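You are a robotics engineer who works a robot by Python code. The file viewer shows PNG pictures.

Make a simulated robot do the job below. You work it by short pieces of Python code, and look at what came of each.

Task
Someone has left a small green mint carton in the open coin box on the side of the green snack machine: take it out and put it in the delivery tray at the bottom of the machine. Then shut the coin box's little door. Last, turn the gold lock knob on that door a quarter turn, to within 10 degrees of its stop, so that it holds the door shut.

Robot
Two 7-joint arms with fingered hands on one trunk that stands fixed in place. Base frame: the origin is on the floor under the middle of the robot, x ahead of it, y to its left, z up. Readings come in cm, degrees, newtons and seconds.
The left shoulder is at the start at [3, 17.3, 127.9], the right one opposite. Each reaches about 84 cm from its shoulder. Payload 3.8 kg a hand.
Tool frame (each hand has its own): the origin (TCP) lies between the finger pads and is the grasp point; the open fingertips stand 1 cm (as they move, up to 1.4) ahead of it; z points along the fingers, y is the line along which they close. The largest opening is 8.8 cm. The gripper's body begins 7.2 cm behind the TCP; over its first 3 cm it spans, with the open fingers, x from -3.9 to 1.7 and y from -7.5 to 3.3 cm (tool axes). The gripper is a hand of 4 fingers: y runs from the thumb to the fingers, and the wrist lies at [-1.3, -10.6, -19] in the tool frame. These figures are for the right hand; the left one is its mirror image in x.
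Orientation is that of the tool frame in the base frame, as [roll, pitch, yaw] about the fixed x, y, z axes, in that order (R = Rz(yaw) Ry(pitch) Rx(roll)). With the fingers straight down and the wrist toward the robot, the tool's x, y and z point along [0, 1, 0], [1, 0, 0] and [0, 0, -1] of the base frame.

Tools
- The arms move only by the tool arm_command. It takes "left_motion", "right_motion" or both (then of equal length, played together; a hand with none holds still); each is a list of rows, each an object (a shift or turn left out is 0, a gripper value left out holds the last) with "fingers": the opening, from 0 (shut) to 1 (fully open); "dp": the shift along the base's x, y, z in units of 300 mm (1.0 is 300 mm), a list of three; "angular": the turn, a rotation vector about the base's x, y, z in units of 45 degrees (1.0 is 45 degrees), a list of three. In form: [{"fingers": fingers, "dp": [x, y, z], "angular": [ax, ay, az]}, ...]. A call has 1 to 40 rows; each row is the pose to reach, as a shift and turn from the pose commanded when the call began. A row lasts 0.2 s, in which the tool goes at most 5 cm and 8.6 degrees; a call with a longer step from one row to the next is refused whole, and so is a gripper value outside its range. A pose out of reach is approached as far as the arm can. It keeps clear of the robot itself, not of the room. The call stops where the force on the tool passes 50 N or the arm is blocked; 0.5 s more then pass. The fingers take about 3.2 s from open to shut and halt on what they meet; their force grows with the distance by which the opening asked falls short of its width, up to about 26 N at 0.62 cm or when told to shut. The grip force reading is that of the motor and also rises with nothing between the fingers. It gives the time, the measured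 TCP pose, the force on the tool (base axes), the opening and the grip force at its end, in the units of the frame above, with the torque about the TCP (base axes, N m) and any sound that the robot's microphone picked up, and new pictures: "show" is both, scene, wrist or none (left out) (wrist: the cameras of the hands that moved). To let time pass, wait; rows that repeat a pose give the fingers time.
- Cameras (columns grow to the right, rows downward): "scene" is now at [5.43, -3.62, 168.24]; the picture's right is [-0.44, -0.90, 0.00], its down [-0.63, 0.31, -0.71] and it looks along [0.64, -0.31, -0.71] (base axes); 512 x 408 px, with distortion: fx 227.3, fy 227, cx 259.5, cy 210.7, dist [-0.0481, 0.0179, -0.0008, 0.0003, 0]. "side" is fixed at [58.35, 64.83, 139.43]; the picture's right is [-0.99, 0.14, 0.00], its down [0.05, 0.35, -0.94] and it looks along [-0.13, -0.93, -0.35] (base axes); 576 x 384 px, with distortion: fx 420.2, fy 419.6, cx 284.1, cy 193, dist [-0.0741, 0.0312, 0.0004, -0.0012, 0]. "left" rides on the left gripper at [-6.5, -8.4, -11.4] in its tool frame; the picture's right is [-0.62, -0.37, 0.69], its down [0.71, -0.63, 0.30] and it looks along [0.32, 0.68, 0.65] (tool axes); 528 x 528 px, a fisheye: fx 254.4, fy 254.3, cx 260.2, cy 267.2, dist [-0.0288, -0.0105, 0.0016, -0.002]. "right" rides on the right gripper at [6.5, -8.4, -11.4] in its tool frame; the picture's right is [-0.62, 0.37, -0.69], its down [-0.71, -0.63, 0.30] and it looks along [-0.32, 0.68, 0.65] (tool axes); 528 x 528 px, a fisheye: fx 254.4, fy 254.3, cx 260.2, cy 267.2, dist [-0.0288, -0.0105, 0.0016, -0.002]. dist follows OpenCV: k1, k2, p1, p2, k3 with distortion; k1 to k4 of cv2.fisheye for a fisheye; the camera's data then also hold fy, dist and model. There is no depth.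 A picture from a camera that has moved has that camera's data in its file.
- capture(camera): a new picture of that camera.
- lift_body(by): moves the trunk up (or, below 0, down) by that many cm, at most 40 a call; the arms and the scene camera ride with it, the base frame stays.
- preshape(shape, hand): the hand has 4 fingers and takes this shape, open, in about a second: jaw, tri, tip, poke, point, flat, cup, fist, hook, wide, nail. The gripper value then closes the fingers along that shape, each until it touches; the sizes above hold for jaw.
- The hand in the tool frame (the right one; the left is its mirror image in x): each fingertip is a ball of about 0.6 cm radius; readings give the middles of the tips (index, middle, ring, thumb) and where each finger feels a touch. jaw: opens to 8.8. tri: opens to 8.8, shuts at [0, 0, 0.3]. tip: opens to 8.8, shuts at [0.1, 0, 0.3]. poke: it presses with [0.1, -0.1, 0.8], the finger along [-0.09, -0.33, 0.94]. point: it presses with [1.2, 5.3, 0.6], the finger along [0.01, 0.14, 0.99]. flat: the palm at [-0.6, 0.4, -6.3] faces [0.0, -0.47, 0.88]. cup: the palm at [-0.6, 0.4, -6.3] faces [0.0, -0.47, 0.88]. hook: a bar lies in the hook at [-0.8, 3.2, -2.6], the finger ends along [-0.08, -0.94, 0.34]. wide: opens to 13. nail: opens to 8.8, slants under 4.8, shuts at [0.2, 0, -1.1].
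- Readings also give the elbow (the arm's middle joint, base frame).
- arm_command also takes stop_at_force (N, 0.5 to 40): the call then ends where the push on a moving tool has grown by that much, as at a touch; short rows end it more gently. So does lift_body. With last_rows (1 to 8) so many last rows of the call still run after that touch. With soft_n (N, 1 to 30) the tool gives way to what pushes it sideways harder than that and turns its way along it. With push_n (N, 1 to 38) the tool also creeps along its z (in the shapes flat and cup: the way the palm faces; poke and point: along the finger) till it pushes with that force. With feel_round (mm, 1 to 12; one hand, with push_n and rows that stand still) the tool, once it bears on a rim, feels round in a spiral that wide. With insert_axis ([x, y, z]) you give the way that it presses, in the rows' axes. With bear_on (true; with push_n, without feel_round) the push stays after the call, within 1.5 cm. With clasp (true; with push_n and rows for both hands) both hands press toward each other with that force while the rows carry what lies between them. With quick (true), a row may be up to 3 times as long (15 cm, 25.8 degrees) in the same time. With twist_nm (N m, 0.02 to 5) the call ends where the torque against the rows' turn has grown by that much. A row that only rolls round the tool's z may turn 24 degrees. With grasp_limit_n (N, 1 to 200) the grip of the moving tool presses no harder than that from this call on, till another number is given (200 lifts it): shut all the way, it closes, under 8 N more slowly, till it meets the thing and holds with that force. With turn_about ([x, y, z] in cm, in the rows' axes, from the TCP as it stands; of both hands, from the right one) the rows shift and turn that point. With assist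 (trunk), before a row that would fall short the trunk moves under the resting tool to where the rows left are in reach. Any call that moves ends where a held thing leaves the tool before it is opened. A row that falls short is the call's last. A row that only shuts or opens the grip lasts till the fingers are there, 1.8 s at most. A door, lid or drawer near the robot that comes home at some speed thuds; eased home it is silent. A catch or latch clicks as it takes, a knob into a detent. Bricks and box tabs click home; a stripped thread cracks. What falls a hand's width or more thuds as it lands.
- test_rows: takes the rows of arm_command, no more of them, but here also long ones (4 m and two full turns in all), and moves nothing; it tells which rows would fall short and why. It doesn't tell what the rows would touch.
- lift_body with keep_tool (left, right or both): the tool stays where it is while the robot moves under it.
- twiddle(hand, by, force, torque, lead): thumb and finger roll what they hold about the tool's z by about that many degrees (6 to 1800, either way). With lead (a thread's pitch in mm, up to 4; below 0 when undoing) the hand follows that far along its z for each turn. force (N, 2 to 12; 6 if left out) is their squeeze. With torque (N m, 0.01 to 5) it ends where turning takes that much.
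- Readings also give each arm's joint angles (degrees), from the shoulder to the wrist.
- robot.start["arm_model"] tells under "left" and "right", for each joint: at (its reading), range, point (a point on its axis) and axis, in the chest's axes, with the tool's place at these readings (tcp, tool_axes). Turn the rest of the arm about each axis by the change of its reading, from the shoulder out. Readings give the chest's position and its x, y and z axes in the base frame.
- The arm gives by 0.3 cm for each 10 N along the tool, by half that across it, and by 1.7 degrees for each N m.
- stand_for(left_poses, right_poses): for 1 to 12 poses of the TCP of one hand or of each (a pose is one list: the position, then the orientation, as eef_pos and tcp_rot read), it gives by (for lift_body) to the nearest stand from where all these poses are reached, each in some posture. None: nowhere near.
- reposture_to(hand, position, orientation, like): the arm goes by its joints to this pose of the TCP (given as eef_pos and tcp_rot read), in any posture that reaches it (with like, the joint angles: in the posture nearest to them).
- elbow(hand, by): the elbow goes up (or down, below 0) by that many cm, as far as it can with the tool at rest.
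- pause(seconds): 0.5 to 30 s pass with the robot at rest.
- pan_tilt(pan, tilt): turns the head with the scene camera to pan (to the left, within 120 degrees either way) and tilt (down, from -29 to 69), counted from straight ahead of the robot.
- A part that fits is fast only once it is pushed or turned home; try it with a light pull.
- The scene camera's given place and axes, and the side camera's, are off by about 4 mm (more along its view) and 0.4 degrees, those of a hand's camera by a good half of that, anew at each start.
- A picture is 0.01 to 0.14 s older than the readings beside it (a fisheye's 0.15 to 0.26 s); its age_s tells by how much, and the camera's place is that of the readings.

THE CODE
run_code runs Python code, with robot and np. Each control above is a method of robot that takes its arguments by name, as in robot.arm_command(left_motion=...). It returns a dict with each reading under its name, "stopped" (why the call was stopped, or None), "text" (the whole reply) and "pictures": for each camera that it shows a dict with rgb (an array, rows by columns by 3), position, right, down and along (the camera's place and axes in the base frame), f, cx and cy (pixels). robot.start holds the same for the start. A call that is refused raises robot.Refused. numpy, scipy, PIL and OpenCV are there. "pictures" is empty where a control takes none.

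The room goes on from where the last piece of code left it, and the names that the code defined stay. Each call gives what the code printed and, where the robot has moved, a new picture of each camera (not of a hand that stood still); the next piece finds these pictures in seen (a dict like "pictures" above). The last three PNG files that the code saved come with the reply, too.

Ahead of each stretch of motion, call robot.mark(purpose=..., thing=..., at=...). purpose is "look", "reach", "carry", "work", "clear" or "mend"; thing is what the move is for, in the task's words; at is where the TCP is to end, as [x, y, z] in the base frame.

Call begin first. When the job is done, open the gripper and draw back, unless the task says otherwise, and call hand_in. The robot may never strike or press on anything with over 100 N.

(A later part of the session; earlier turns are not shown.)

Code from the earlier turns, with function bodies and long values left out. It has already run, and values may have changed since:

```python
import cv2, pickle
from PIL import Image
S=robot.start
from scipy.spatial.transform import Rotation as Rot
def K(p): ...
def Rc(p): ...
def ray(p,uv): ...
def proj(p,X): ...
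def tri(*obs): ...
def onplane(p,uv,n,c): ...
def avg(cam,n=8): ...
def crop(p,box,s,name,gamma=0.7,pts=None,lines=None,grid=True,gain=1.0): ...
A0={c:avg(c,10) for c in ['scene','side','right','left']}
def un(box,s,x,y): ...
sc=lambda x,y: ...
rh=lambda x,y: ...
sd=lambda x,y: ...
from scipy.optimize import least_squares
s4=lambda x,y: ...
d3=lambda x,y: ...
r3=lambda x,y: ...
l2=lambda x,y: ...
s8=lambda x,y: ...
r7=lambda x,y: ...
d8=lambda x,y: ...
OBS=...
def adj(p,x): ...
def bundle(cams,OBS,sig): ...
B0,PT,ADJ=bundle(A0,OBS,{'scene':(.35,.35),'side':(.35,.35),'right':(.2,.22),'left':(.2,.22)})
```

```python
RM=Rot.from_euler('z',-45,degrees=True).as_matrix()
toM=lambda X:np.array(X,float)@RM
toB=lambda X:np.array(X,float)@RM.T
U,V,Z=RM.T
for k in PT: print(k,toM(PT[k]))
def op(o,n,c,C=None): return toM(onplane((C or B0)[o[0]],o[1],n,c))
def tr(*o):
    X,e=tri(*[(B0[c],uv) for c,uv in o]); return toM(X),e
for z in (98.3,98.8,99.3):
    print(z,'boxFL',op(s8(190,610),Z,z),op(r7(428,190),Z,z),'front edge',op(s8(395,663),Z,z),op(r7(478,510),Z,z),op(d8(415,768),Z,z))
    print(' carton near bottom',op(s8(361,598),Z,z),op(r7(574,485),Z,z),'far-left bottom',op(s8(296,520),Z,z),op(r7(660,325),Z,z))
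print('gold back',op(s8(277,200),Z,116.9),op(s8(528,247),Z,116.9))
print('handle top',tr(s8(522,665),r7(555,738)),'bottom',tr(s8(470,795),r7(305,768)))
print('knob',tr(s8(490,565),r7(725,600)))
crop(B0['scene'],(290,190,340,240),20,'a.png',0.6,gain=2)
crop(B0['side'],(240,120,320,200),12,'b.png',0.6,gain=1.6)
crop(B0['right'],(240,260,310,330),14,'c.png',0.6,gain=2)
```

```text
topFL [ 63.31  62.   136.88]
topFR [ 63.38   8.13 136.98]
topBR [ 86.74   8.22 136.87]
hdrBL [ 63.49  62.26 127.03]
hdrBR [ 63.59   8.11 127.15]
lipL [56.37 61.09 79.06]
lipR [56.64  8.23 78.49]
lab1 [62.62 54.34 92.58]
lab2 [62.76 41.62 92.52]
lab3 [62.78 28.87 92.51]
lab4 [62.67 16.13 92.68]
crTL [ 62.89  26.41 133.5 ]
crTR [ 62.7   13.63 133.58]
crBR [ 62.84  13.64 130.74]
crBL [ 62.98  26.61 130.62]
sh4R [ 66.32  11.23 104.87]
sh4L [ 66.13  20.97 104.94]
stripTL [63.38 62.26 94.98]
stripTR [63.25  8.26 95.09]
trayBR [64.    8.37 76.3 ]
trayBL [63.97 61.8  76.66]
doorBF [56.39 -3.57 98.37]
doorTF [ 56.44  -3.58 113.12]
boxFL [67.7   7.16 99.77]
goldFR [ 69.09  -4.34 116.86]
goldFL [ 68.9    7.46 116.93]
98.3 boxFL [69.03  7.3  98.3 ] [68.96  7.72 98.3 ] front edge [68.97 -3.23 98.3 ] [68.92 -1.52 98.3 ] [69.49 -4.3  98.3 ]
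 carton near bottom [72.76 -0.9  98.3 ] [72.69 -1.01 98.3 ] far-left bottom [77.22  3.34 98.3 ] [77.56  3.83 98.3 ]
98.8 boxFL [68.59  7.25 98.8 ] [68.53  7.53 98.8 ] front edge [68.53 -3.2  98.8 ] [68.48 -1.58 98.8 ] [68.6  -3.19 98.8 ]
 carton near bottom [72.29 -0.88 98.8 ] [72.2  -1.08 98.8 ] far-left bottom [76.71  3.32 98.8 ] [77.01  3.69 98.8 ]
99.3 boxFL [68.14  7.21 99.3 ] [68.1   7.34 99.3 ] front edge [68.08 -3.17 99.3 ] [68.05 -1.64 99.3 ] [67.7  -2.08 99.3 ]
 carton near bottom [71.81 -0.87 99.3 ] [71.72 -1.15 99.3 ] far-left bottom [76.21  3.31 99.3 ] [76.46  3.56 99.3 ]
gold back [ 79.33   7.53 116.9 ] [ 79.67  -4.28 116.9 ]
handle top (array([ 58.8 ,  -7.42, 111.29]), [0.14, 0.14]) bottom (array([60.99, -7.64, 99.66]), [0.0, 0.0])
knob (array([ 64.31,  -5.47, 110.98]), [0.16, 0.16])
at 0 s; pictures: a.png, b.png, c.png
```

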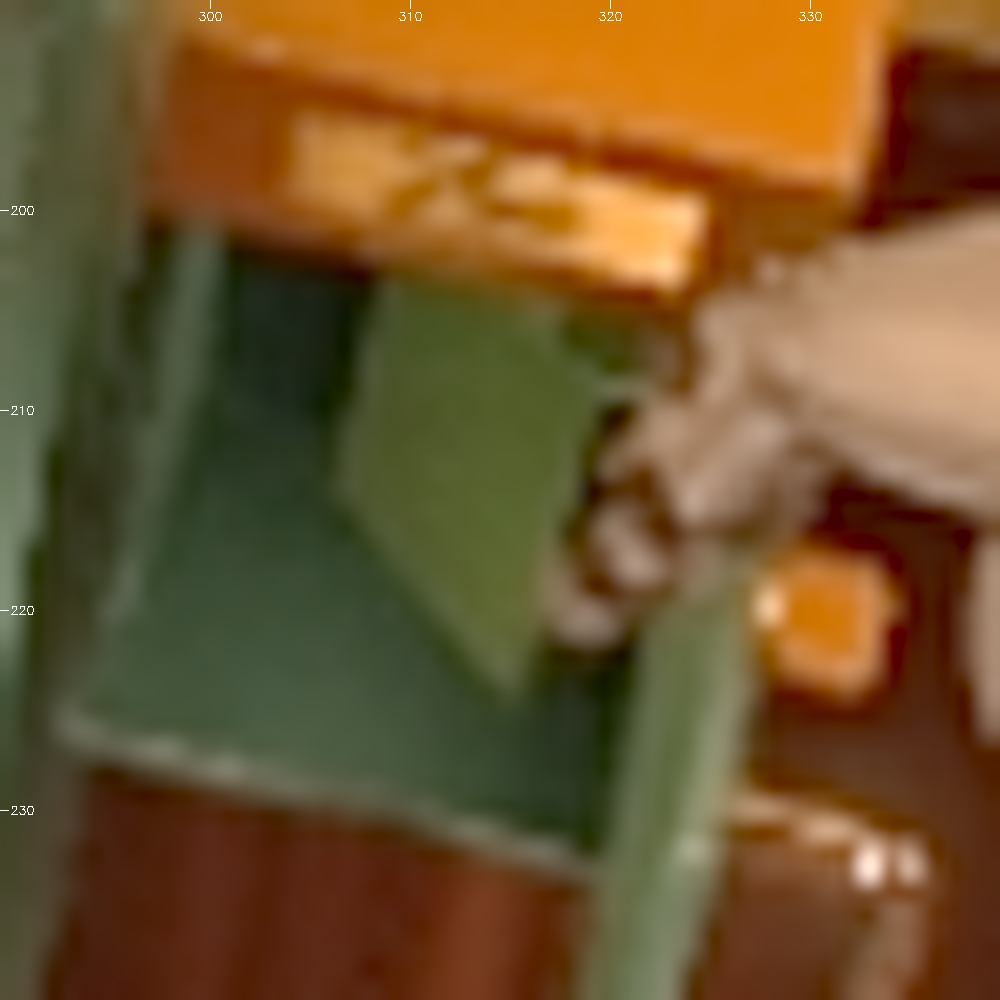

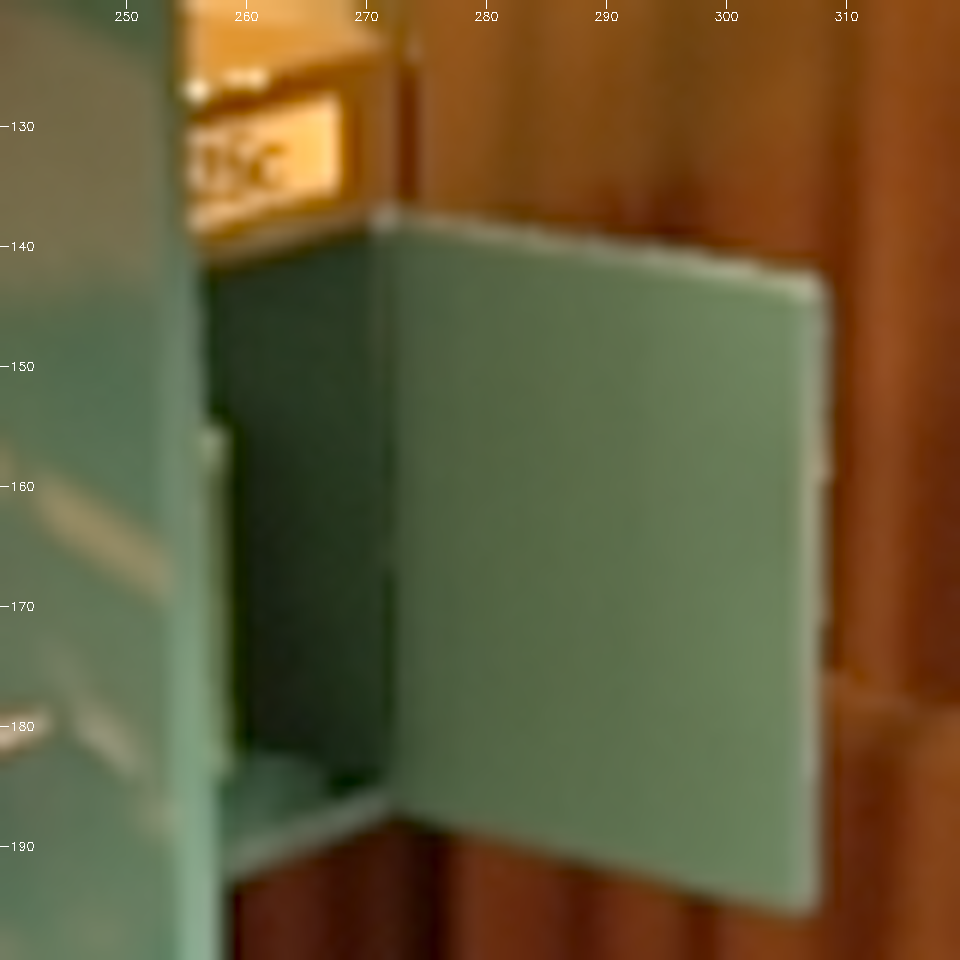

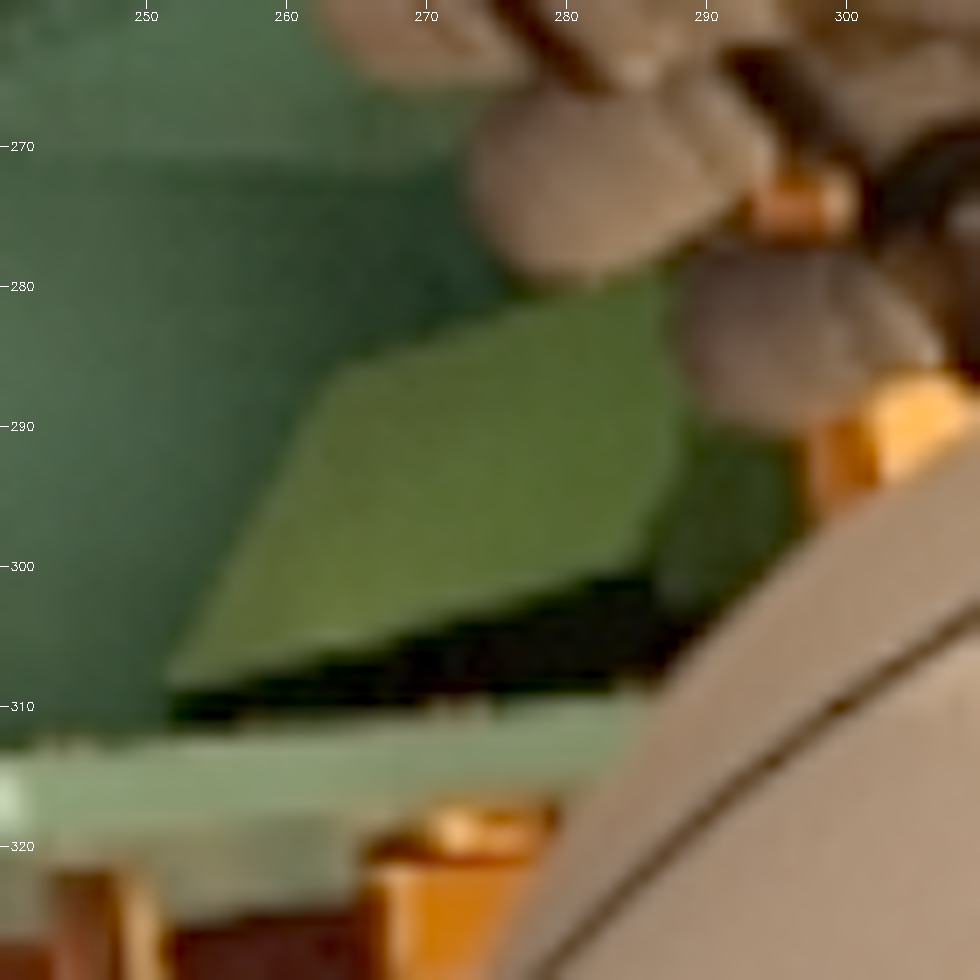

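```python
def pose(r,h='right'): return np.array(r[h+'_eef_pos'],float),Rot.from_euler('xyz',r[h+'_tcp_rot'],degrees=True).as_matrix()
def rect(p,O,a,b,ra,rb,s,name,gamma=0.7,gain=1,step=2):
    aa=np.arange(ra[0],ra[1],1/s); bb=np.arange(rb[0],rb[1],1/s)
    Aa,Bb=np.meshgrid(aa,bb)
    X=np.array(O)+Aa[...,None]*np.array(a)+Bb[...,None]*np.array(b)
    Xf=X.reshape(-1,3)
    uv=np.vstack([proj(p,Xf[i:i+100000]) for i in range(0,len(Xf),100000)]).reshape(X.shape[0],X.shape[1],2).astype(np.float32)
    im=cv2.remap(p['rgb'].astype(np.float32),uv[...,0],uv[...,1],cv2.INTER_CUBIC)
    im=(255*(np.clip(im*gain,0,255)/255.)**gamma).astype(np.uint8).copy()
    for t in np.arange(np.ceil(ra[0]/step)*step,ra[1],step):
        x=int((t-ra[0])*s); cv2.putText(im,'%g'%t,(x-6,12),0,0.4,(255,255,255),1)
        for w in np.arange(np.ceil(rb[0]/step)*step,rb[1],step):
            y=int((w-rb[0])*s); cv2.circle(im,(x,y),1,(0,255,255),-1); cv2.putText(im,'%g'%w,(2,y+4),0,0.4,(255,255,255),1)
    Image.fromarray(im).save(name)
pl,Rl=pose(S,'left'); pr,Rr=pose(S)
rect(B0['side'],pl,Rl[:,1],Rl[:,2],(-20,10),(-22,4),32,'a.png')
rect(B0['side'],pr,Rr[:,1],Rr[:,2],(-24,10),(-28,4),28,'b.png')
r14=lambda x,y:('right',un((240,260),14,x,y)); s20=lambda x,y:('scene',un((290,190),20,x,y)); d12=lambda x,y:('side',un((240,120),12,x,y))
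print('near top',tr(r14(640,570),s20(600,390),d12(228,430)))
print('near bottom',tr(r14(165,688),s20(520,700),d12(236,778)))
print('far bottom',tr(r14(335,372),s20(335,490)))
print('hinge top',op(d12(388,215),V,-4.3),'hinge bottom',op(d12(398,820),V,-4.3))
# other cartons
print('peanuts',[tr(a,b) for a,b in [(d3(170,503),l2(363,482)),(d3(282,472),l2(444,454)),(d3(153,492),l2(364,452)),(d3(262,463),l2(441,425))]])
print('raisins',[tr(a,b,c) for a,b,c in [(d3(517,399),l2(709,382),r3(440,381)),(d3(594,381),l2(825,359),r3(461,452)),(d3(577,377),l2(809,326),r3(492,462))]])
def boxl(c0,a,b,h):
    c0=np.array(c0,float);a=np.array(a,float);b=np.array(b,float);h=np.array(h,float);L=[]
    for o in (0*a,b,h,b+h): L.append((c0+o,c0+o+a))
    for o in (0*a,a,h,a+h): L.append((c0+o,c0+o+b))
    for o in (0*a,a,b,a+b): L.append((c0+o,c0+o+h))
    return [(toB(x),toB(y)) for x,y in L]
crop(B0['right'],(240,260,310,330),14,'c.png',0.6,gain=2,lines=boxl([72.6,-1,98.4],[4.7,4.7,0],[2.1,-2.1,0],[0,0,8.7]))
```

```text
near top (array([ 71.79,  -1.25, 107.95]), [0.08, 0.21, 0.16])
near bottom (array([71.71, -1.18, 99.21]), [0.08, 0.14, 0.17])
far bottom (array([76.24,  3.49, 99.46]), [0.06, 0.06])
hinge top [ 69.11  -4.3  112.89] hinge bottom [69.02 -4.3  97.67]
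peanuts [(array([ 67.29,  57.73, 113.98]), [0.06, 0.06]), (array([ 67.58,  50.56, 113.75]), [0.11, 0.11]), (array([ 69.66,  57.7 , 114.29]), [0.14, 0.14]), (array([ 69.8 ,  50.73, 114.06]), [0.05, 0.05])]
raisins [(array([ 67.22,  32.29, 114.01]), [0.36, 0.12, 0.27]), (array([ 67.13,  25.23, 114.04]), [0.08, 0.05, 0.09]), (array([ 69.4 ,  25.28, 114.26]), [0.29, 0.16, 0.17])]
at 0 s; pictures: a.png, b.png, c.png
```

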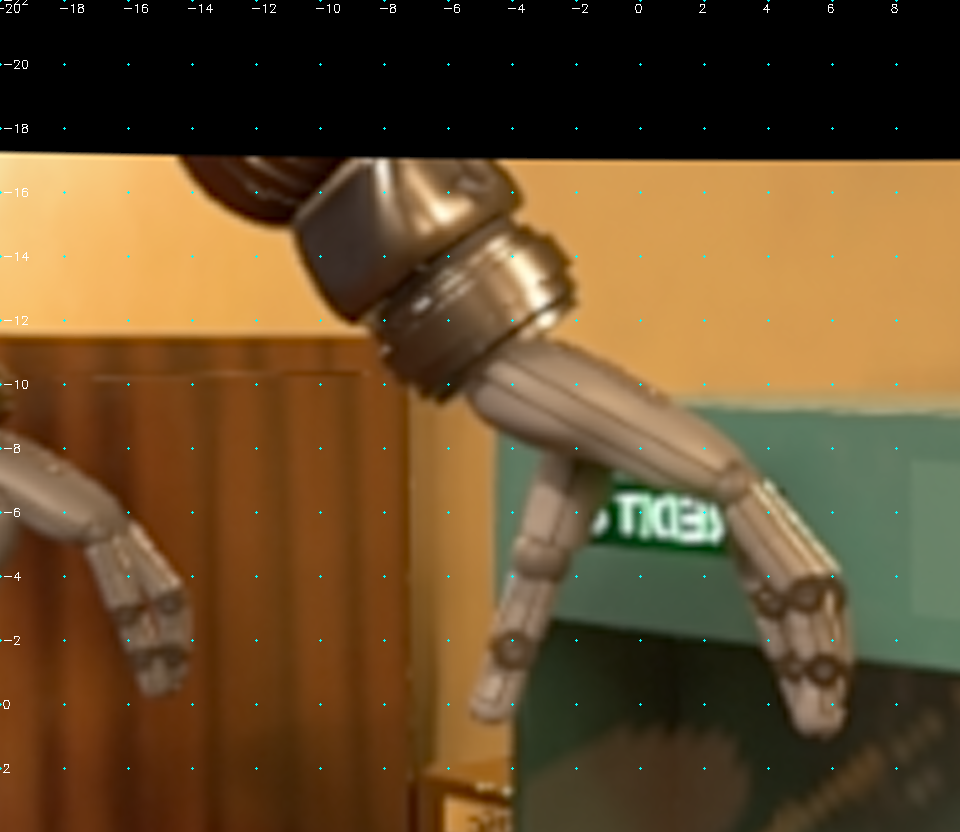

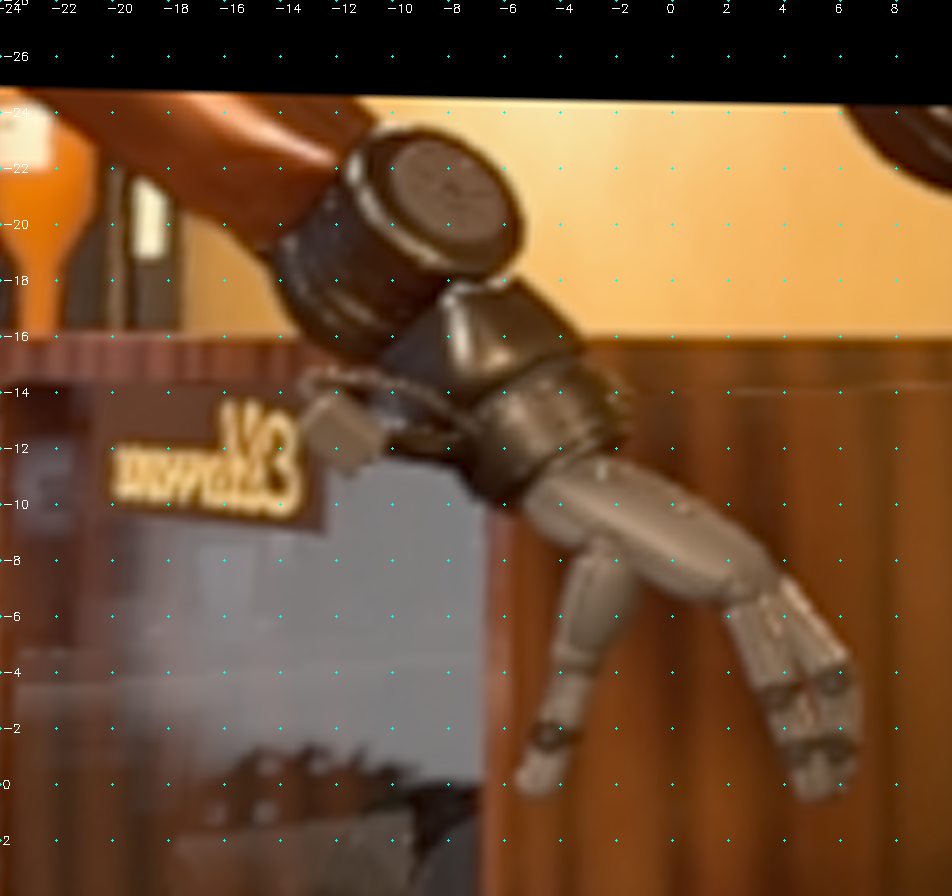

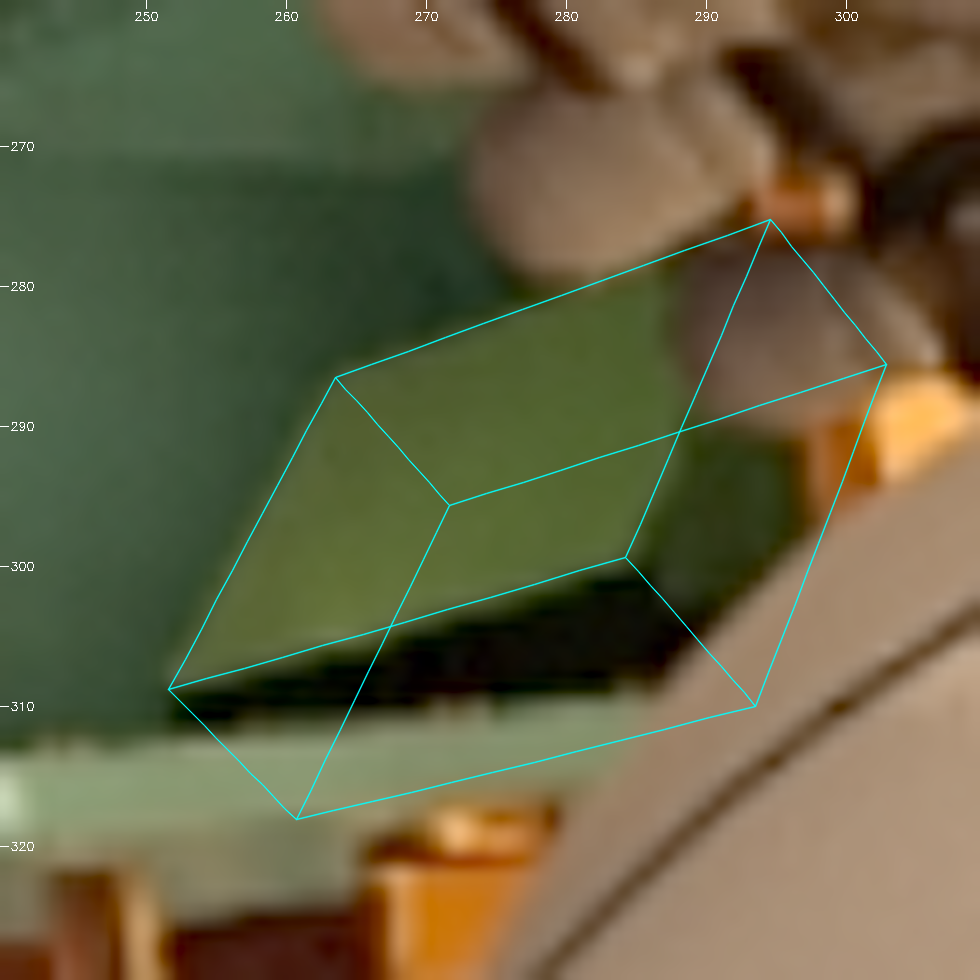

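```python
AM=S['arm_model']['right']
q0=np.array(AM['at']);RG=np.array(AM['range']);PJ=np.array(AM['point']);AX=np.array(AM['axis'])
TA=np.array(AM['tool_axes']).T
def fk(q,chest=np.array([0.03,0.07,128.0])):
    R=np.eye(3);t=np.zeros(3);pts=[]
    for i in range(7):
        pts.append(R@PJ[i]+t+chest)
        Ri=Rot.from_rotvec(AX[i]/np.linalg.norm(AX[i])*np.radians(q[i]-q0[i])).as_matrix()
        t=t+R@(PJ[i]-Ri@PJ[i]);R=R@Ri
    return R@np.array(AM['tcp'])+t+chest,R@TA,np.array(pts)
def ik(p,R,qi,chest=np.array([0.03,0.07,128.0]),w=0.003):
    def f(q):
        a,b,_=fk(q,chest); return np.r_[a-p,20*Rot.from_matrix(b@R.T).as_rotvec(),w*(q-qi)]
    s=least_squares(f,np.clip(qi,RG[:,0]+1,RG[:,1]-1),bounds=(RG[:,0],RG[:,1])); return s.x,np.linalg.norm(s.fun[:6])
def Rinv(th,ph,ro=0):
    th,ph=np.radians([th,ph])
    y=np.array([np.sin(th),np.cos(th),0]);zh=np.array([np.cos(th),-np.sin(th),0])
    z=zh*np.cos(ph)-np.array([0,0,1])*np.sin(ph)
    R=np.array([np.cross(y,z),y,z]).T
    return Rot.from_rotvec(zh*np.radians(ro)).as_matrix()@R
print(toM(pr),(RM.T@Rr).T)
for th,ph in [(40,45),(35,30),(25,0),(45,55)]:
    R=RM@Rinv(th,ph)
    print(th,ph,'turn',np.degrees(Rot.from_matrix(R@Rr.T).as_rotvec()))
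    for pm in ([58,2,106],[75.7,.5,102],[61,25,80]):
        q,e=ik(toB(pm),R,q0); print('  ',pm,q,round(e,2),toM(fk(q)[2][3]))
print('floor/back',op(s20(280,370),Z,98.4),op(s20(215,370),Z,98.4), 'left wall/floor',op(r14(20,160),Z,98.4),op(r14(440,175),Z,98.4))
crop(B0['scene'],(280,100,512,408),4,'a.png',0.6)
crop(B0['side'],(240,0,480,384),3,'b.png',0.6)
crop(B0['right'],(60,280,460,528),3,'c.png',0.5)
```

```text
[ 47.54  -4.94 123.95] [[-0.71  0.71  0.  ]
 [ 0.71  0.71 -0.  ]
 [-0.   -0.   -1.  ]]
40 45 turn [-44.96  -2.1    4.68]
   [58, 2, 106] [ 13.12  34.55 -12.94 134.13  21.79 -55.3  -73.18] 0.0 [ 38.41  -5.32 149.22]
   [75.7, 0.5, 102] [ 23.76  49.64 -15.25  93.63  14.28 -29.98 -72.88] 0.0 [ 43.56  -5.18 141.2 ]
   [61, 25, 80] [  4.4   96.74 -10.11  59.99  51.46 -46.08 -87.71] 0.01 [ 36.84  11.9  120.17]
35 30 turn [-59.83  -5.38   9.03]
   [58, 2, 106] [ 10.38  42.83 -15.34 135.98  19.97 -73.97 -77.43] 0.01 [ 39.9   -1.92 146.23]
   [75.7, 0.5, 102] [ 22.85  53.67 -16.37  97.12  10.97 -47.61 -79.01] 0.0 [ 44.09  -3.91 139.36]
   [61, 25, 80] [  4.01 104.01 -10.19  53.8   47.38 -57.25 -95.62] 0.01 [ 34.88  12.24 116.58]
25 0 turn [-88.97 -15.85  15.69]
   [58, 2, 106] [   9.56   63.87  -22.36  131.49   15.29 -109.28  -83.78] 0.01 [ 42.32   3.99 136.41]
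   [75.7, 0.5, 102] [ 25.67  67.01 -19.38  93.62   1.32 -80.27 -89.38] 0.01 [ 45.64  -2.62 132.  ]
   [61, 25, 80] [  14.19  118.     -0.24   38.51   17.16  -75.47 -113.31] 1.37 [ 32.64   8.35 108.62]
45 55 turn [-35.    -0.13  -0.07]
   [58, 2, 106] [ 14.73  30.84 -12.14 131.66  24.33 -43.74 -69.05] 0.0 [ 37.58  -6.93 150.42]
   [75.7, 0.5, 102] [ 23.99  48.52 -15.76  89.8   18.2  -18.71 -68.11] 0.0 [ 43.39  -5.57 141.7 ]
   [61, 25, 80] [  5.64  93.26  -9.56  61.53  54.93 -38.92 -83.37] 0.01 [ 37.98  11.2  121.75]
floor/back [80.67  5.36 98.4 ] [80.19  6.72 98.4 ] left wall/floor [71.45  6.93 98.4 ] [80.71  7.16 98.4 ]
at 0 s; pictures: a.png, b.png, c.png
```

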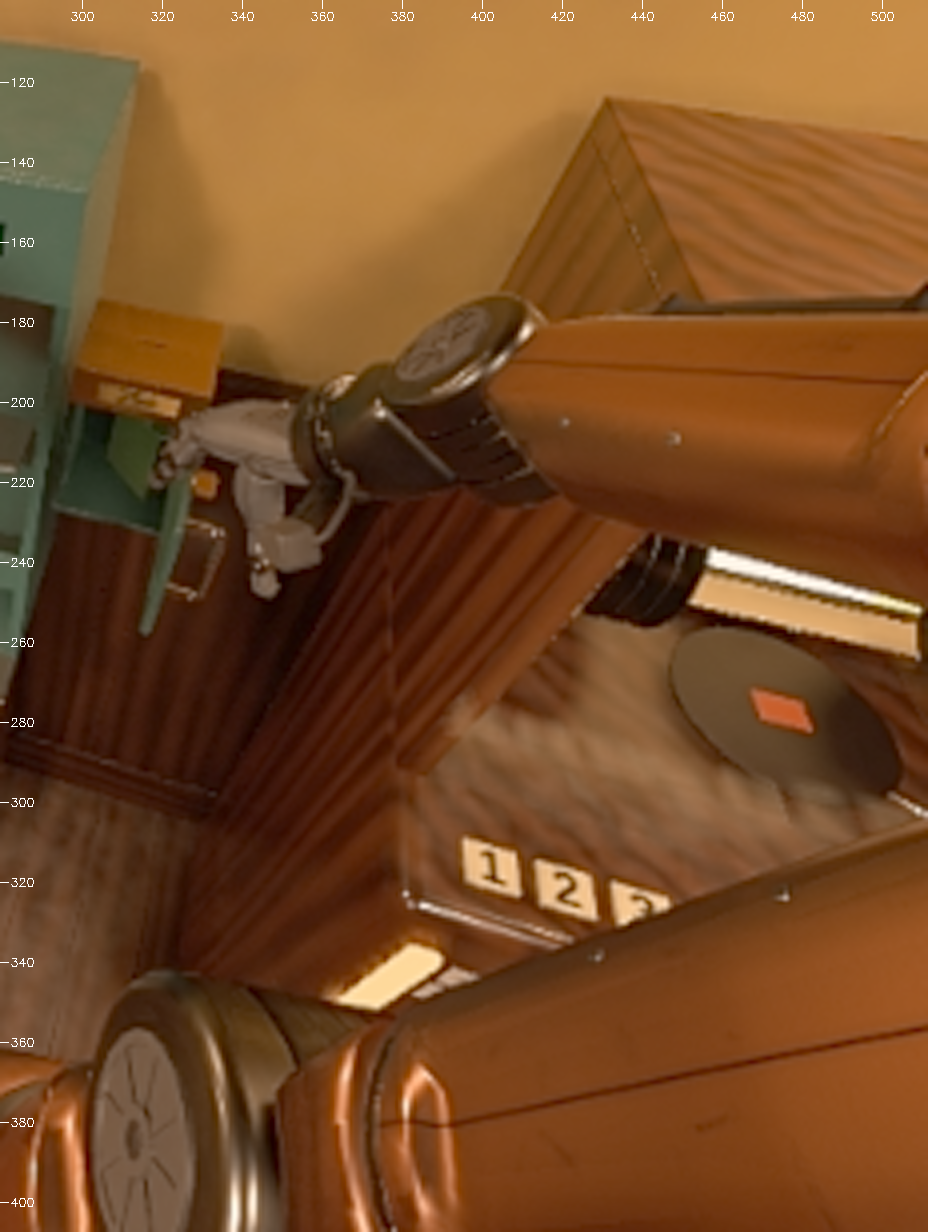

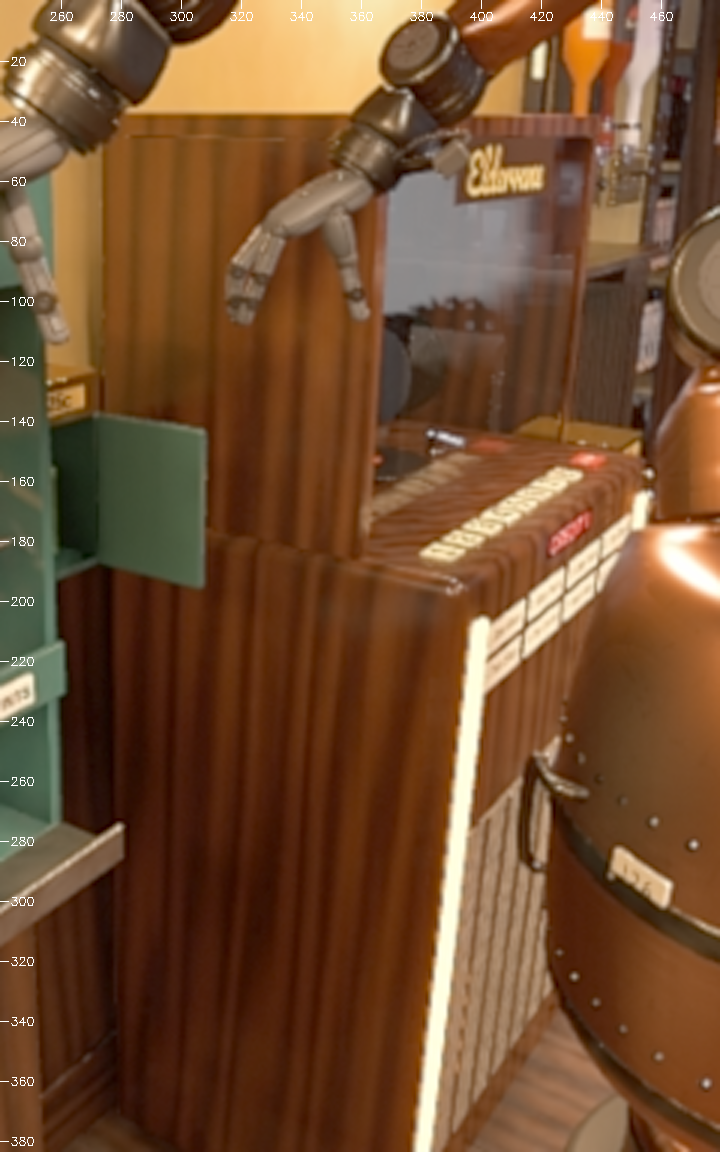

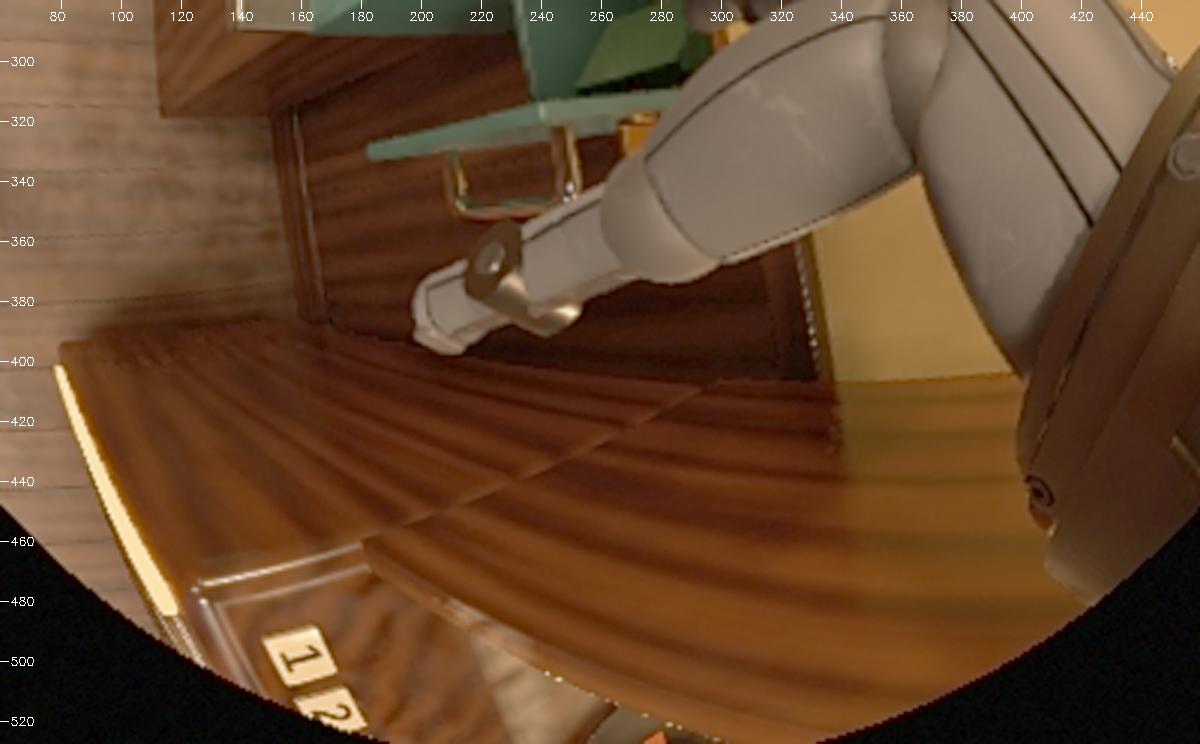

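```python
sJ=lambda x,y:('scene',un((280,100),4,x,y)); dJ=lambda x,y:('side',un((240,0),3,x,y)); rJ=lambda x,y:('right',un((60,280),3,x,y))
print('juke top back',tr(sJ(607,97),dJ(103,117)),'upper front foot',tr(sJ(398,765),dJ(355,555),rJ(365,540)),'front corner',tr(sJ(405,903),dJ(455,587),rJ(197,587)))
def circ(p,box,s,name,C,r,gamma=0.6,gain=1,lines=None):
    L=list(lines or [])
    im=p['rgb'][box[1]:box[3],box[0]:box[2]]
    crop(p,box,s,name,gamma,gain=gain,lines=L)
    im=np.array(Image.open(name))
    for c,rr in zip(C,np.broadcast_to(r,len(C))):
        d=c-p['position'];d/=np.linalg.norm(d);a=np.cross(d,[0.1,0.2,1]);a/=np.linalg.norm(a);b=np.cross(d,a)
        t=np.linspace(0,2*np.pi,30)[:,None];q=proj(p,c+rr*(np.cos(t)*a+np.sin(t)*b))
        q=((q-box[:2]+.5)*s-.5).round().astype(np.int32);cv2.polylines(im,[q],True,(0,255,0),1,cv2.LINE_AA)
    Image.fromarray(im).save(name)
def tips(r,h='right'):
    p,R=pose(r,h); return p+np.array(r[h+'_fingertips'])@R.T
circ(A0['right'],(180,210,400,410),5,'a.png',tips(S),0.6)
circ(A0['side'],(170,40,400,130),5,'b.png',np.r_[tips(S),tips(S,'left')],0.6)
circ(A0['scene'],(160,170,380,260),5,'c.png',np.r_[tips(S),tips(S,'left')],0.6)
```

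```text
juke top back (array([ 86.16, -27.17, 139.7 ]), [0.07, 0.07]) upper front foot (array([ 52.23, -26.73,  95.85]), [0.15, 0.2, 0.07]) front corner (array([ 41.37, -27.74,  94.39]), [0.24, 0.12, 0.13])
at 0 s; pictures: a.png, b.png, c.png
```

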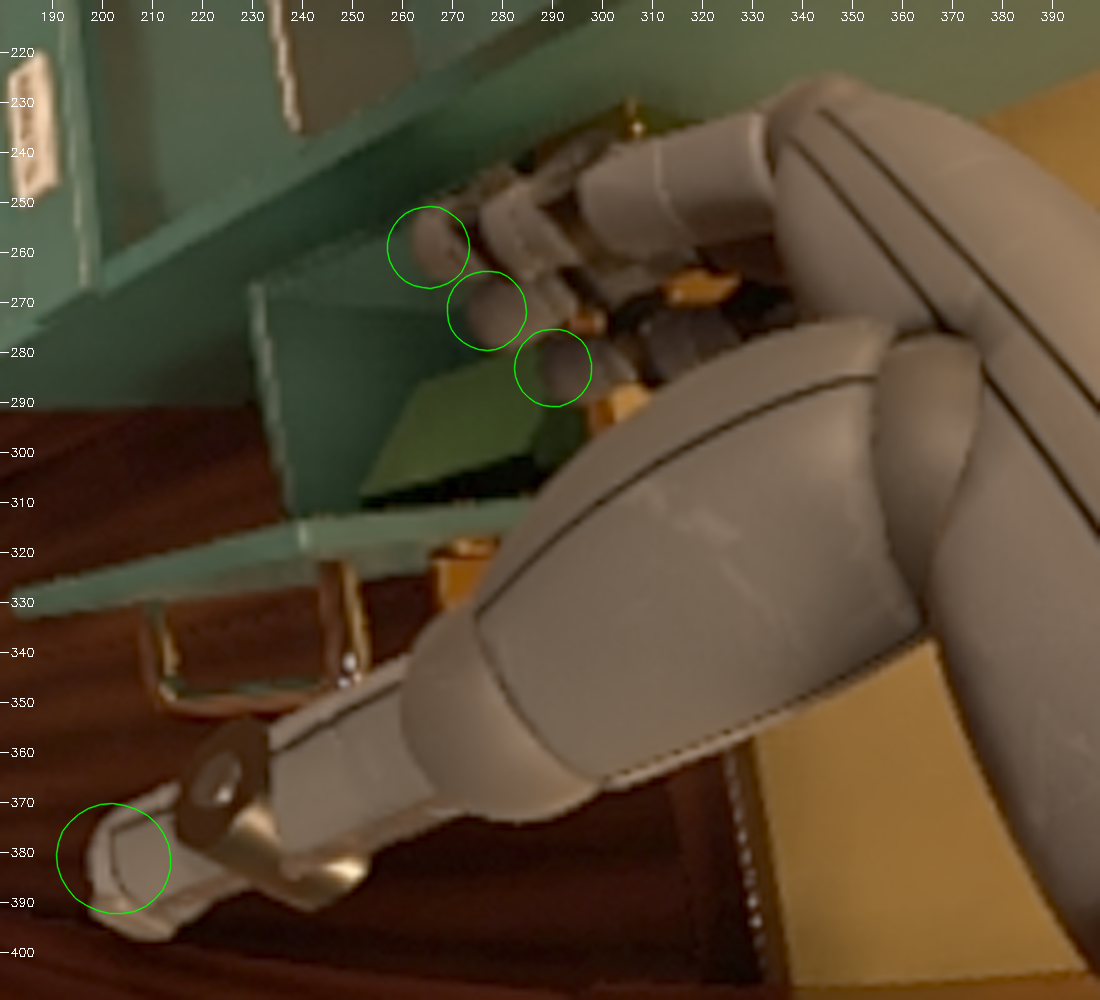

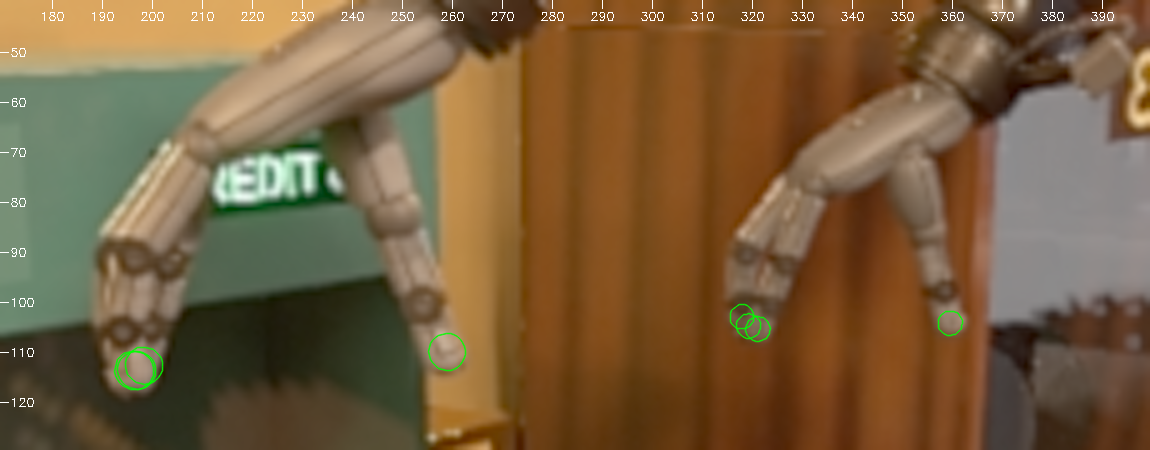

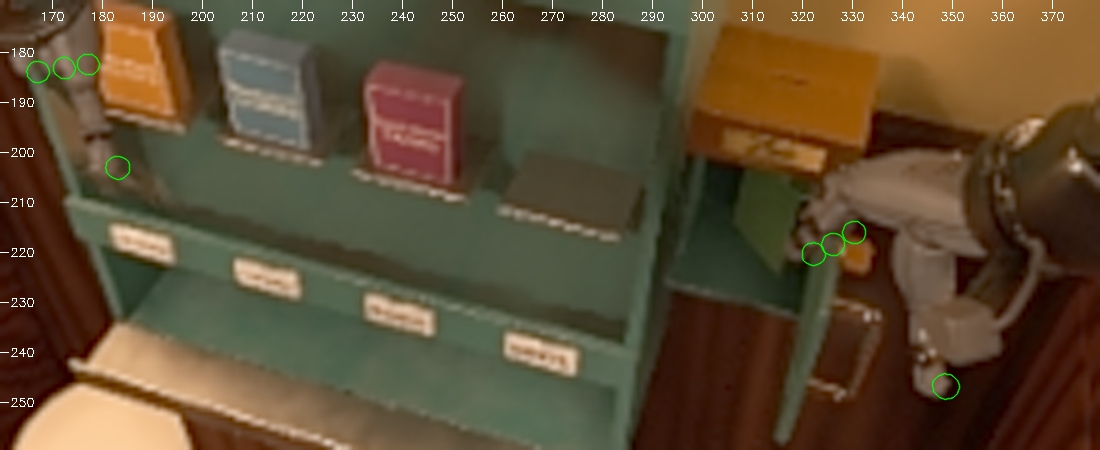

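```python
def adjc(p,x):
    q=dict(p); R0=Rc(p); R=R0@Rot.from_rotvec(x[3:6]).as_matrix()
    q['position']=np.array(p['position'])+R0@x[:3]
    q['right'],q['down'],q['along']=R.T
    return q
SIG={'scene':(.4,.4),'side':(.4,.4),'right':(.22,.24),'left':(.22,.24)}
MN=list(SIG)
mount=lambda c:c.split('_')[0]
def bundle2(cams,OBS,KN):
    pn=list(OBS)
    X0=np.array([tri(*[(cams[c],uv) for c,uv in OBS[k]])[0] for k in pn])
    by={c:[(j,uv) for j,k in enumerate(pn) for cc,uv in OBS[k] if cc==c] for c in cams}
    def res(x):
        X=x[24:].reshape(-1,3); r=[]
        cs={c:adjc(cams[c],x[6*MN.index(mount(c)):][:6]) for c in cams}
        for c in cams:
            if by[c]: r+=list(((proj(cs[c],X[[j for j,_ in by[c]]])-np.array([uv for _,uv in by[c]]))/0.6).ravel())
        for c,Xk,uv,s in KN: r+=list((proj(cs[c],Xk)[0]-uv)/s)
        for i,c in enumerate(MN): r+=list(x[6*i:6*i+3]/SIG[c][0])+list(x[6*i+3:6*i+6]/np.radians(SIG[c][1]))
        return np.array(r)
    s=least_squares(res,np.r_[np.zeros(24),X0.ravel()],loss='soft_l1'); x=s.x
    CAL={c:x[6*i:6*i+6] for i,c in enumerate(MN)}
    for c in MN: print(c,CAL[c][:3],np.degrees(CAL[c][3:]))
    print('rms',np.sqrt(np.mean(s.fun**2)))
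    return {c:adjc(cams[c],CAL[mount(c)]) for c in cams},dict(zip(pn,x[24:].reshape(-1,3))),CAL
tR,tL=tips(S),tips(S,'left')
KN=[('right',tR[0],(268.5,258.3),1.5),('right',tR[1],(280.3,272.3),1.5),('right',tR[2],(294.7,283.5),1.5),('right',tR[3],(207.5,383),2.5),
('side',tL[3],(259,110.5),.7),('side',tL[1],(196.5,114),.7),('side',tR[3],(359.7,103.8),.7),('side',tR[0],(321,104.8),.7),
('scene',tR[3],(345.7,246.3),.6),('scene',tR[0],(319,219.5),.7),('scene',tL[3],(179.7,203),.7),
('left',tL[0],(248.5,259.5),1.5),('left',tL[1],(237.5,273.7),1.5),('left',tL[2],(223.5,284),1.5)]
OBS['cNT']=[r14(640,570),s20(600,390),d12(228,430)]
OBS['cNB']=[r14(165,688),s20(520,700),d12(236,778)]
OBS['cFB']=[r14(335,372),s20(335,490)]
CAMS=dict(A0)
B0,PT,CAL=bundle2(CAMS,OBS,KN)
for k in PT: print(k,toM(PT[k]))
for z in (98.3,98.8):
    print(z,'boxFL',op(s8(190,610),Z,z),op(r7(428,190),Z,z),'front edge',op(s8(395,663),Z,z),op(r7(478,510),Z,z),op(d8(415,768),Z,z))
    print(' carton',op(r14(165,688),Z,z),op(r14(335,372),Z,z),'left wall/floor',op(r14(20,160),Z,z),op(r14(440,175),Z,z))
```

```text
scene [ 0.31 -0.22 -0.03] [-0.41  0.42 -0.09]
side [0.01 0.09 0.34] [ 0.15 -0.07  0.18]
right [-0.31 -0.01  0.13] [-0.01  0.03 -0.03]
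left [ 0.34  0.12 -0.18] [-0.14 -0.07  0.05]
rms 0.47866303921212305
topFL [ 63.18  61.62 136.72]
topFR [ 63.25   8.   136.82]
topBR [ 86.38   8.03 136.66]
hdrBL [ 63.36  61.9  126.89]
hdrBR [ 63.45   7.98 127.01]
lipL [56.24 60.79 79.05]
lipR [56.49  8.1  78.46]
lab1 [62.48 54.04 92.53]
lab2 [62.61 41.36 92.47]
lab3 [62.61 28.65 92.46]
lab4 [62.49 15.96 92.63]
crTL [ 62.76  26.2  133.34]
crTR [ 62.58  13.48 133.42]
crBR [ 62.72  13.49 130.59]
crBL [ 62.81  26.36 130.46]
sh4R [ 66.12  11.07 104.8 ]
sh4L [ 65.94  20.77 104.87]
stripTL [63.25 61.94 94.93]
stripTR [63.07  8.12 95.04]
trayBR [63.82  8.24 76.28]
trayBL [63.82 61.5  76.63]
doorBF [56.23 -3.67 98.29]
doorTF [ 56.29  -3.68 113.03]
boxFL [67.54  7.03 99.67]
goldFR [ 68.83  -4.43 116.75]
goldFL [ 68.71   7.31 116.83]
cNT [ 71.57  -1.43 107.84]
cNB [71.47 -1.26 99.17]
cFB [75.93  3.34 99.41]
98.3 boxFL [68.73  7.15 98.3 ] [68.71  7.55 98.3 ] front edge [68.65 -3.32 98.3 ] [68.66 -1.64 98.3 ] [69.17 -4.27 98.3 ]
 carton [72.35 -1.1  98.3 ] [77.12  3.64 98.3 ] left wall/floor [71.27  6.8  98.3 ] [80.5   7.01 98.3 ]
98.8 boxFL [68.29  7.11 98.8 ] [68.28  7.36 98.8 ] front edge [68.2  -3.29 98.8 ] [68.23 -1.71 98.8 ] [68.27 -3.16 98.8 ]
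 carton [71.87 -1.17 98.8 ] [76.58  3.51 98.8 ] left wall/floor [70.81  6.62 98.8 ] [79.91  6.83 98.8 ]
at 0 s; pictures: none, as the robot has not moved
```

```python
def hand(w):
    ch={'i':([[1.0,2.5,-6.3],[.7,3.9,-3],[.55,4.5,-1.1],[.5,4.85,.2]],[.9,.72,.65,.6]),
        'm':([[-.9,2.9,-6.8],[-.9,5.5,-3.5],[-.9,5.5,-1.2],[-.92,5,.24]],[.9,.72,.65,.6]),
        'r':([[-2.9,2.5,-6.9],[-2.6,4.8,-3.5],[-2.4,5.3,-1.2],[-2.31,5.03,0]],[.9,.72,.65,.6]),
        't':([[.3,-2.3,-7.5],[.2,-3.5,-4.5],[.15,-4.4,-1.7],[.1,-5.05,.12]],[1.3,.85,.68,.6])}
    C=[];r=[];n=[]
    def seg(a,b,ra,rb,k,m=5):
        for t in np.linspace(0,1,m): C.append(np.array(a)*(1-t)+np.array(b)*t);r.append(ra*(1-t)+rb*t);n.append(k)
    for k,(P,rr) in ch.items():
        P=np.array(P,float);d=P[-1]-P[0];L=np.hypot(d[1],d[2])
        yt=P[-1,1]+(-1 if k=='t' else 1)*(w-8.8)/2
        a=np.arcsin((yt-P[0,1])/L)-np.arctan2(d[1],d[2])
        P=P[0]+(P-P[0])@Rot.from_rotvec([-a,0,0]).as_matrix().T
        for i in range(3): seg(P[i],P[i+1],rr[i],rr[i+1],k+str(i))
    for x0,x1 in [(1,0.3),(-.9,-1.2),(-2.9,-2.7)]: seg([x0,2.5,-6.7],[x1,-4,-10],1.0,1.3,'palm',8)
    seg([-1.3,-5.7,-12.5],[-1.3,-7.7,-15],3.3,3.6,'fl',3);seg([-1.3,-8,-15.5],[-1.3,-10.6,-19],3.6,4.8,'wr',3)
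    seg([7,-9.2,-12.2],[2,-6,-12.5],1.8,.8,'cam',4)
    return np.array(C),np.array(r),np.array(n)
def sdbox(X,lo,hi):
    c=(np.array(lo)+hi)/2;h=(np.array(hi)-lo)/2;q=np.abs(X-c)-h
    return np.linalg.norm(np.maximum(q,0),axis=1)+np.minimum(q.max(1),0)
ENV={'left':([68.7,7.1,98],[82,8.1,113]),'right':([68.7,-4.6,98],[82,-4,113]),'floor':([68.7,-4.6,97.7],[82,8,98.4]),'roof':([68.7,-4.6,112.4],[82,8,116.8]),
'back':([81,-4.6,98],[82,8,113]),'door':([56.2,-4.6,98],[68.7,-3.7,113]),'mach':([63,8,76],[87,62,137])}
CART=dict(c=np.array([72.25,-1.12,98.4]),a=45,L=6.9,T=2.4,H=8.9)
def cR(): return Rot.from_euler('z',CART['a'],degrees=True).as_matrix()
def clear(p,R,w,cart=True):
    C,r,n=hand(w);X=p+C@R.T;o={}
    for k,(lo,hi) in ENV.items():
        d=sdbox(X,lo,hi)-r;i=d.argmin();o[k]=(round(float(d[i]),2),str(n[i]))
    if cart:
        d=sdbox((X-CART['c'])@cR(),[0,-CART['T'],0],[CART['L'],0,CART['H']])-r;i=d.argmin();o['cart']=(round(float(d[i]),2),str(n[i]))
    return o
def ctips(p,R,w):
    T=np.array([[.5,w/2+.5,.25],[-.92,w/2+.6,.27],[-2.3,w/2+.6,0],[.1,-w/2-.65,.2]])
    return (p+T@R.T-CART['c'])@cR()
for th in (35,40,45):
  for ph in (30,40,50,58):
    R=Rinv(th,ph); p=CART['c']+cR()@[3.45,-1.0,3.0]
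    print(th,ph,p,{k:v for k,v in clear(p,R,7.7).items() if v[0]<2.5},'depth',-ctips(p,R,6.9)[:,1])
```

```text
35 30 [ 75.4    0.61 101.4 ] {'left': (-0.18, 'palm'), 'right': (0.21, 't2'), 'floor': (1.78, 'i2'), 'back': (1.36, 'r2'), 'door': (-0.11, 'wr'), 'mach': (0.72, 'palm'), 'cart': (-0.0, 'i2')} depth [0.28 0.98 1.43 1.83]
35 40 [ 75.4    0.61 101.4 ] {'left': (0.13, 'palm'), 'right': (0.23, 't2'), 'floor': (1.78, 'i2'), 'roof': (0.92, 'fl'), 'back': (1.11, 'r2'), 'door': (-0.95, 'wr'), 'mach': (1.03, 'palm'), 'cart': (-0.08, 't1')} depth [0.19 1.08 1.75 1.8 ]
35 50 [ 75.4    0.61 101.4 ] {'left': (0.53, 'palm'), 'right': (0.26, 't2'), 'floor': (1.79, 'i2'), 'roof': (-0.89, 'fl'), 'back': (0.89, 'r2'), 'door': (-0.71, 'wr'), 'mach': (1.43, 'palm'), 'cart': (-0.24, 'r0')} depth [0.1  1.16 2.03 1.76]
35 58 [ 75.4    0.61 101.4 ] {'left': (0.91, 'm0'), 'right': (-0.0, 'fl'), 'floor': (1.82, 'i2'), 'roof': (-2.2, 'fl'), 'back': (0.75, 'r2'), 'door': (-0.96, 'fl'), 'mach': (1.81, 'm0'), 'cart': (-0.83, 'r0')} depth [0.03 1.21 2.22 1.73]
40 30 [ 75.4    0.61 101.4 ] {'left': (-0.48, 'palm'), 'right': (0.43, 't2'), 'floor': (1.78, 'i2'), 'back': (1.12, 'r2'), 'door': (1.55, 'wr'), 'mach': (0.42, 'palm'), 'cart': (-0.03, 't1')} depth [0.62 1.34 1.79 1.48]
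40 40 [ 75.4    0.61 101.4 ] {'left': (-0.14, 'palm'), 'right': (0.46, 't2'), 'floor': (1.78, 'i2'), 'roof': (0.86, 'fl'), 'back': (0.88, 'r2'), 'door': (0.46, 'wr'), 'mach': (0.76, 'palm'), 'cart': (-0.05, 't1')} depth [0.53 1.44 2.12 1.45]
40 50 [ 75.4    0.61 101.4 ] {'left': (0.31, 'palm'), 'right': (0.49, 't2'), 'floor': (1.79, 'i2'), 'roof': (-0.87, 'fl'), 'back': (0.68, 'r2'), 'door': (0.22, 'wr'), 'mach': (1.21, 'palm'), 'cart': (-0.33, 'r0')} depth [0.43 1.52 2.4  1.41]
40 58 [ 75.4    0.61 101.4 ] {'left': (0.75, 'palm'), 'right': (0.52, 't2'), 'floor': (1.82, 'i2'), 'roof': (-2.1, 'fl'), 'back': (0.55, 'r2'), 'door': (-0.25, 'fl'), 'mach': (1.65, 'palm'), 'cart': (-0.79, 'r0')} depth [0.37 1.57 2.59 1.38]
45 30 [ 75.4    0.61 101.4 ] {'left': (-0.74, 'palm'), 'right': (0.68, 't2'), 'floor': (1.78, 'i2'), 'back': (0.91, 'r2'), 'mach': (0.16, 'palm'), 'cart': (-0.03, 'i1')} depth [0.97 1.69 2.15 1.12]
45 40 [ 75.4    0.61 101.4 ] {'left': (-0.36, 'palm'), 'right': (0.72, 't2'), 'floor': (1.78, 'i2'), 'roof': (0.73, 'fl'), 'back': (0.69, 'r2'), 'door': (1.91, 'wr'), 'mach': (0.54, 'palm'), 'cart': (-0.07, 't1')} depth [0.87 1.8  2.48 1.09]
45 50 [ 75.4    0.61 101.4 ] {'left': (0.13, 'palm'), 'right': (0.75, 't2'), 'floor': (1.79, 'i2'), 'roof': (-0.91, 'fl'), 'back': (0.5, 'r2'), 'door': (1.25, 'wr'), 'mach': (1.03, 'palm'), 'cart': (-0.62, 'r0')} depth [0.78 1.88 2.76 1.05]
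45 58 [ 75.4    0.61 101.4 ] {'left': (0.61, 'palm'), 'right': (0.78, 't2'), 'floor': (1.82, 'i2'), 'roof': (-2.06, 'fl'), 'back': (0.38, 'r2'), 'door': (0.53, 'fl'), 'mach': (1.51, 'palm'), 'cart': (-0.75, 'r0')} depth [0.71 1.92 2.95 1.02]
at 0 s; pictures: none, as the robot has not moved
```

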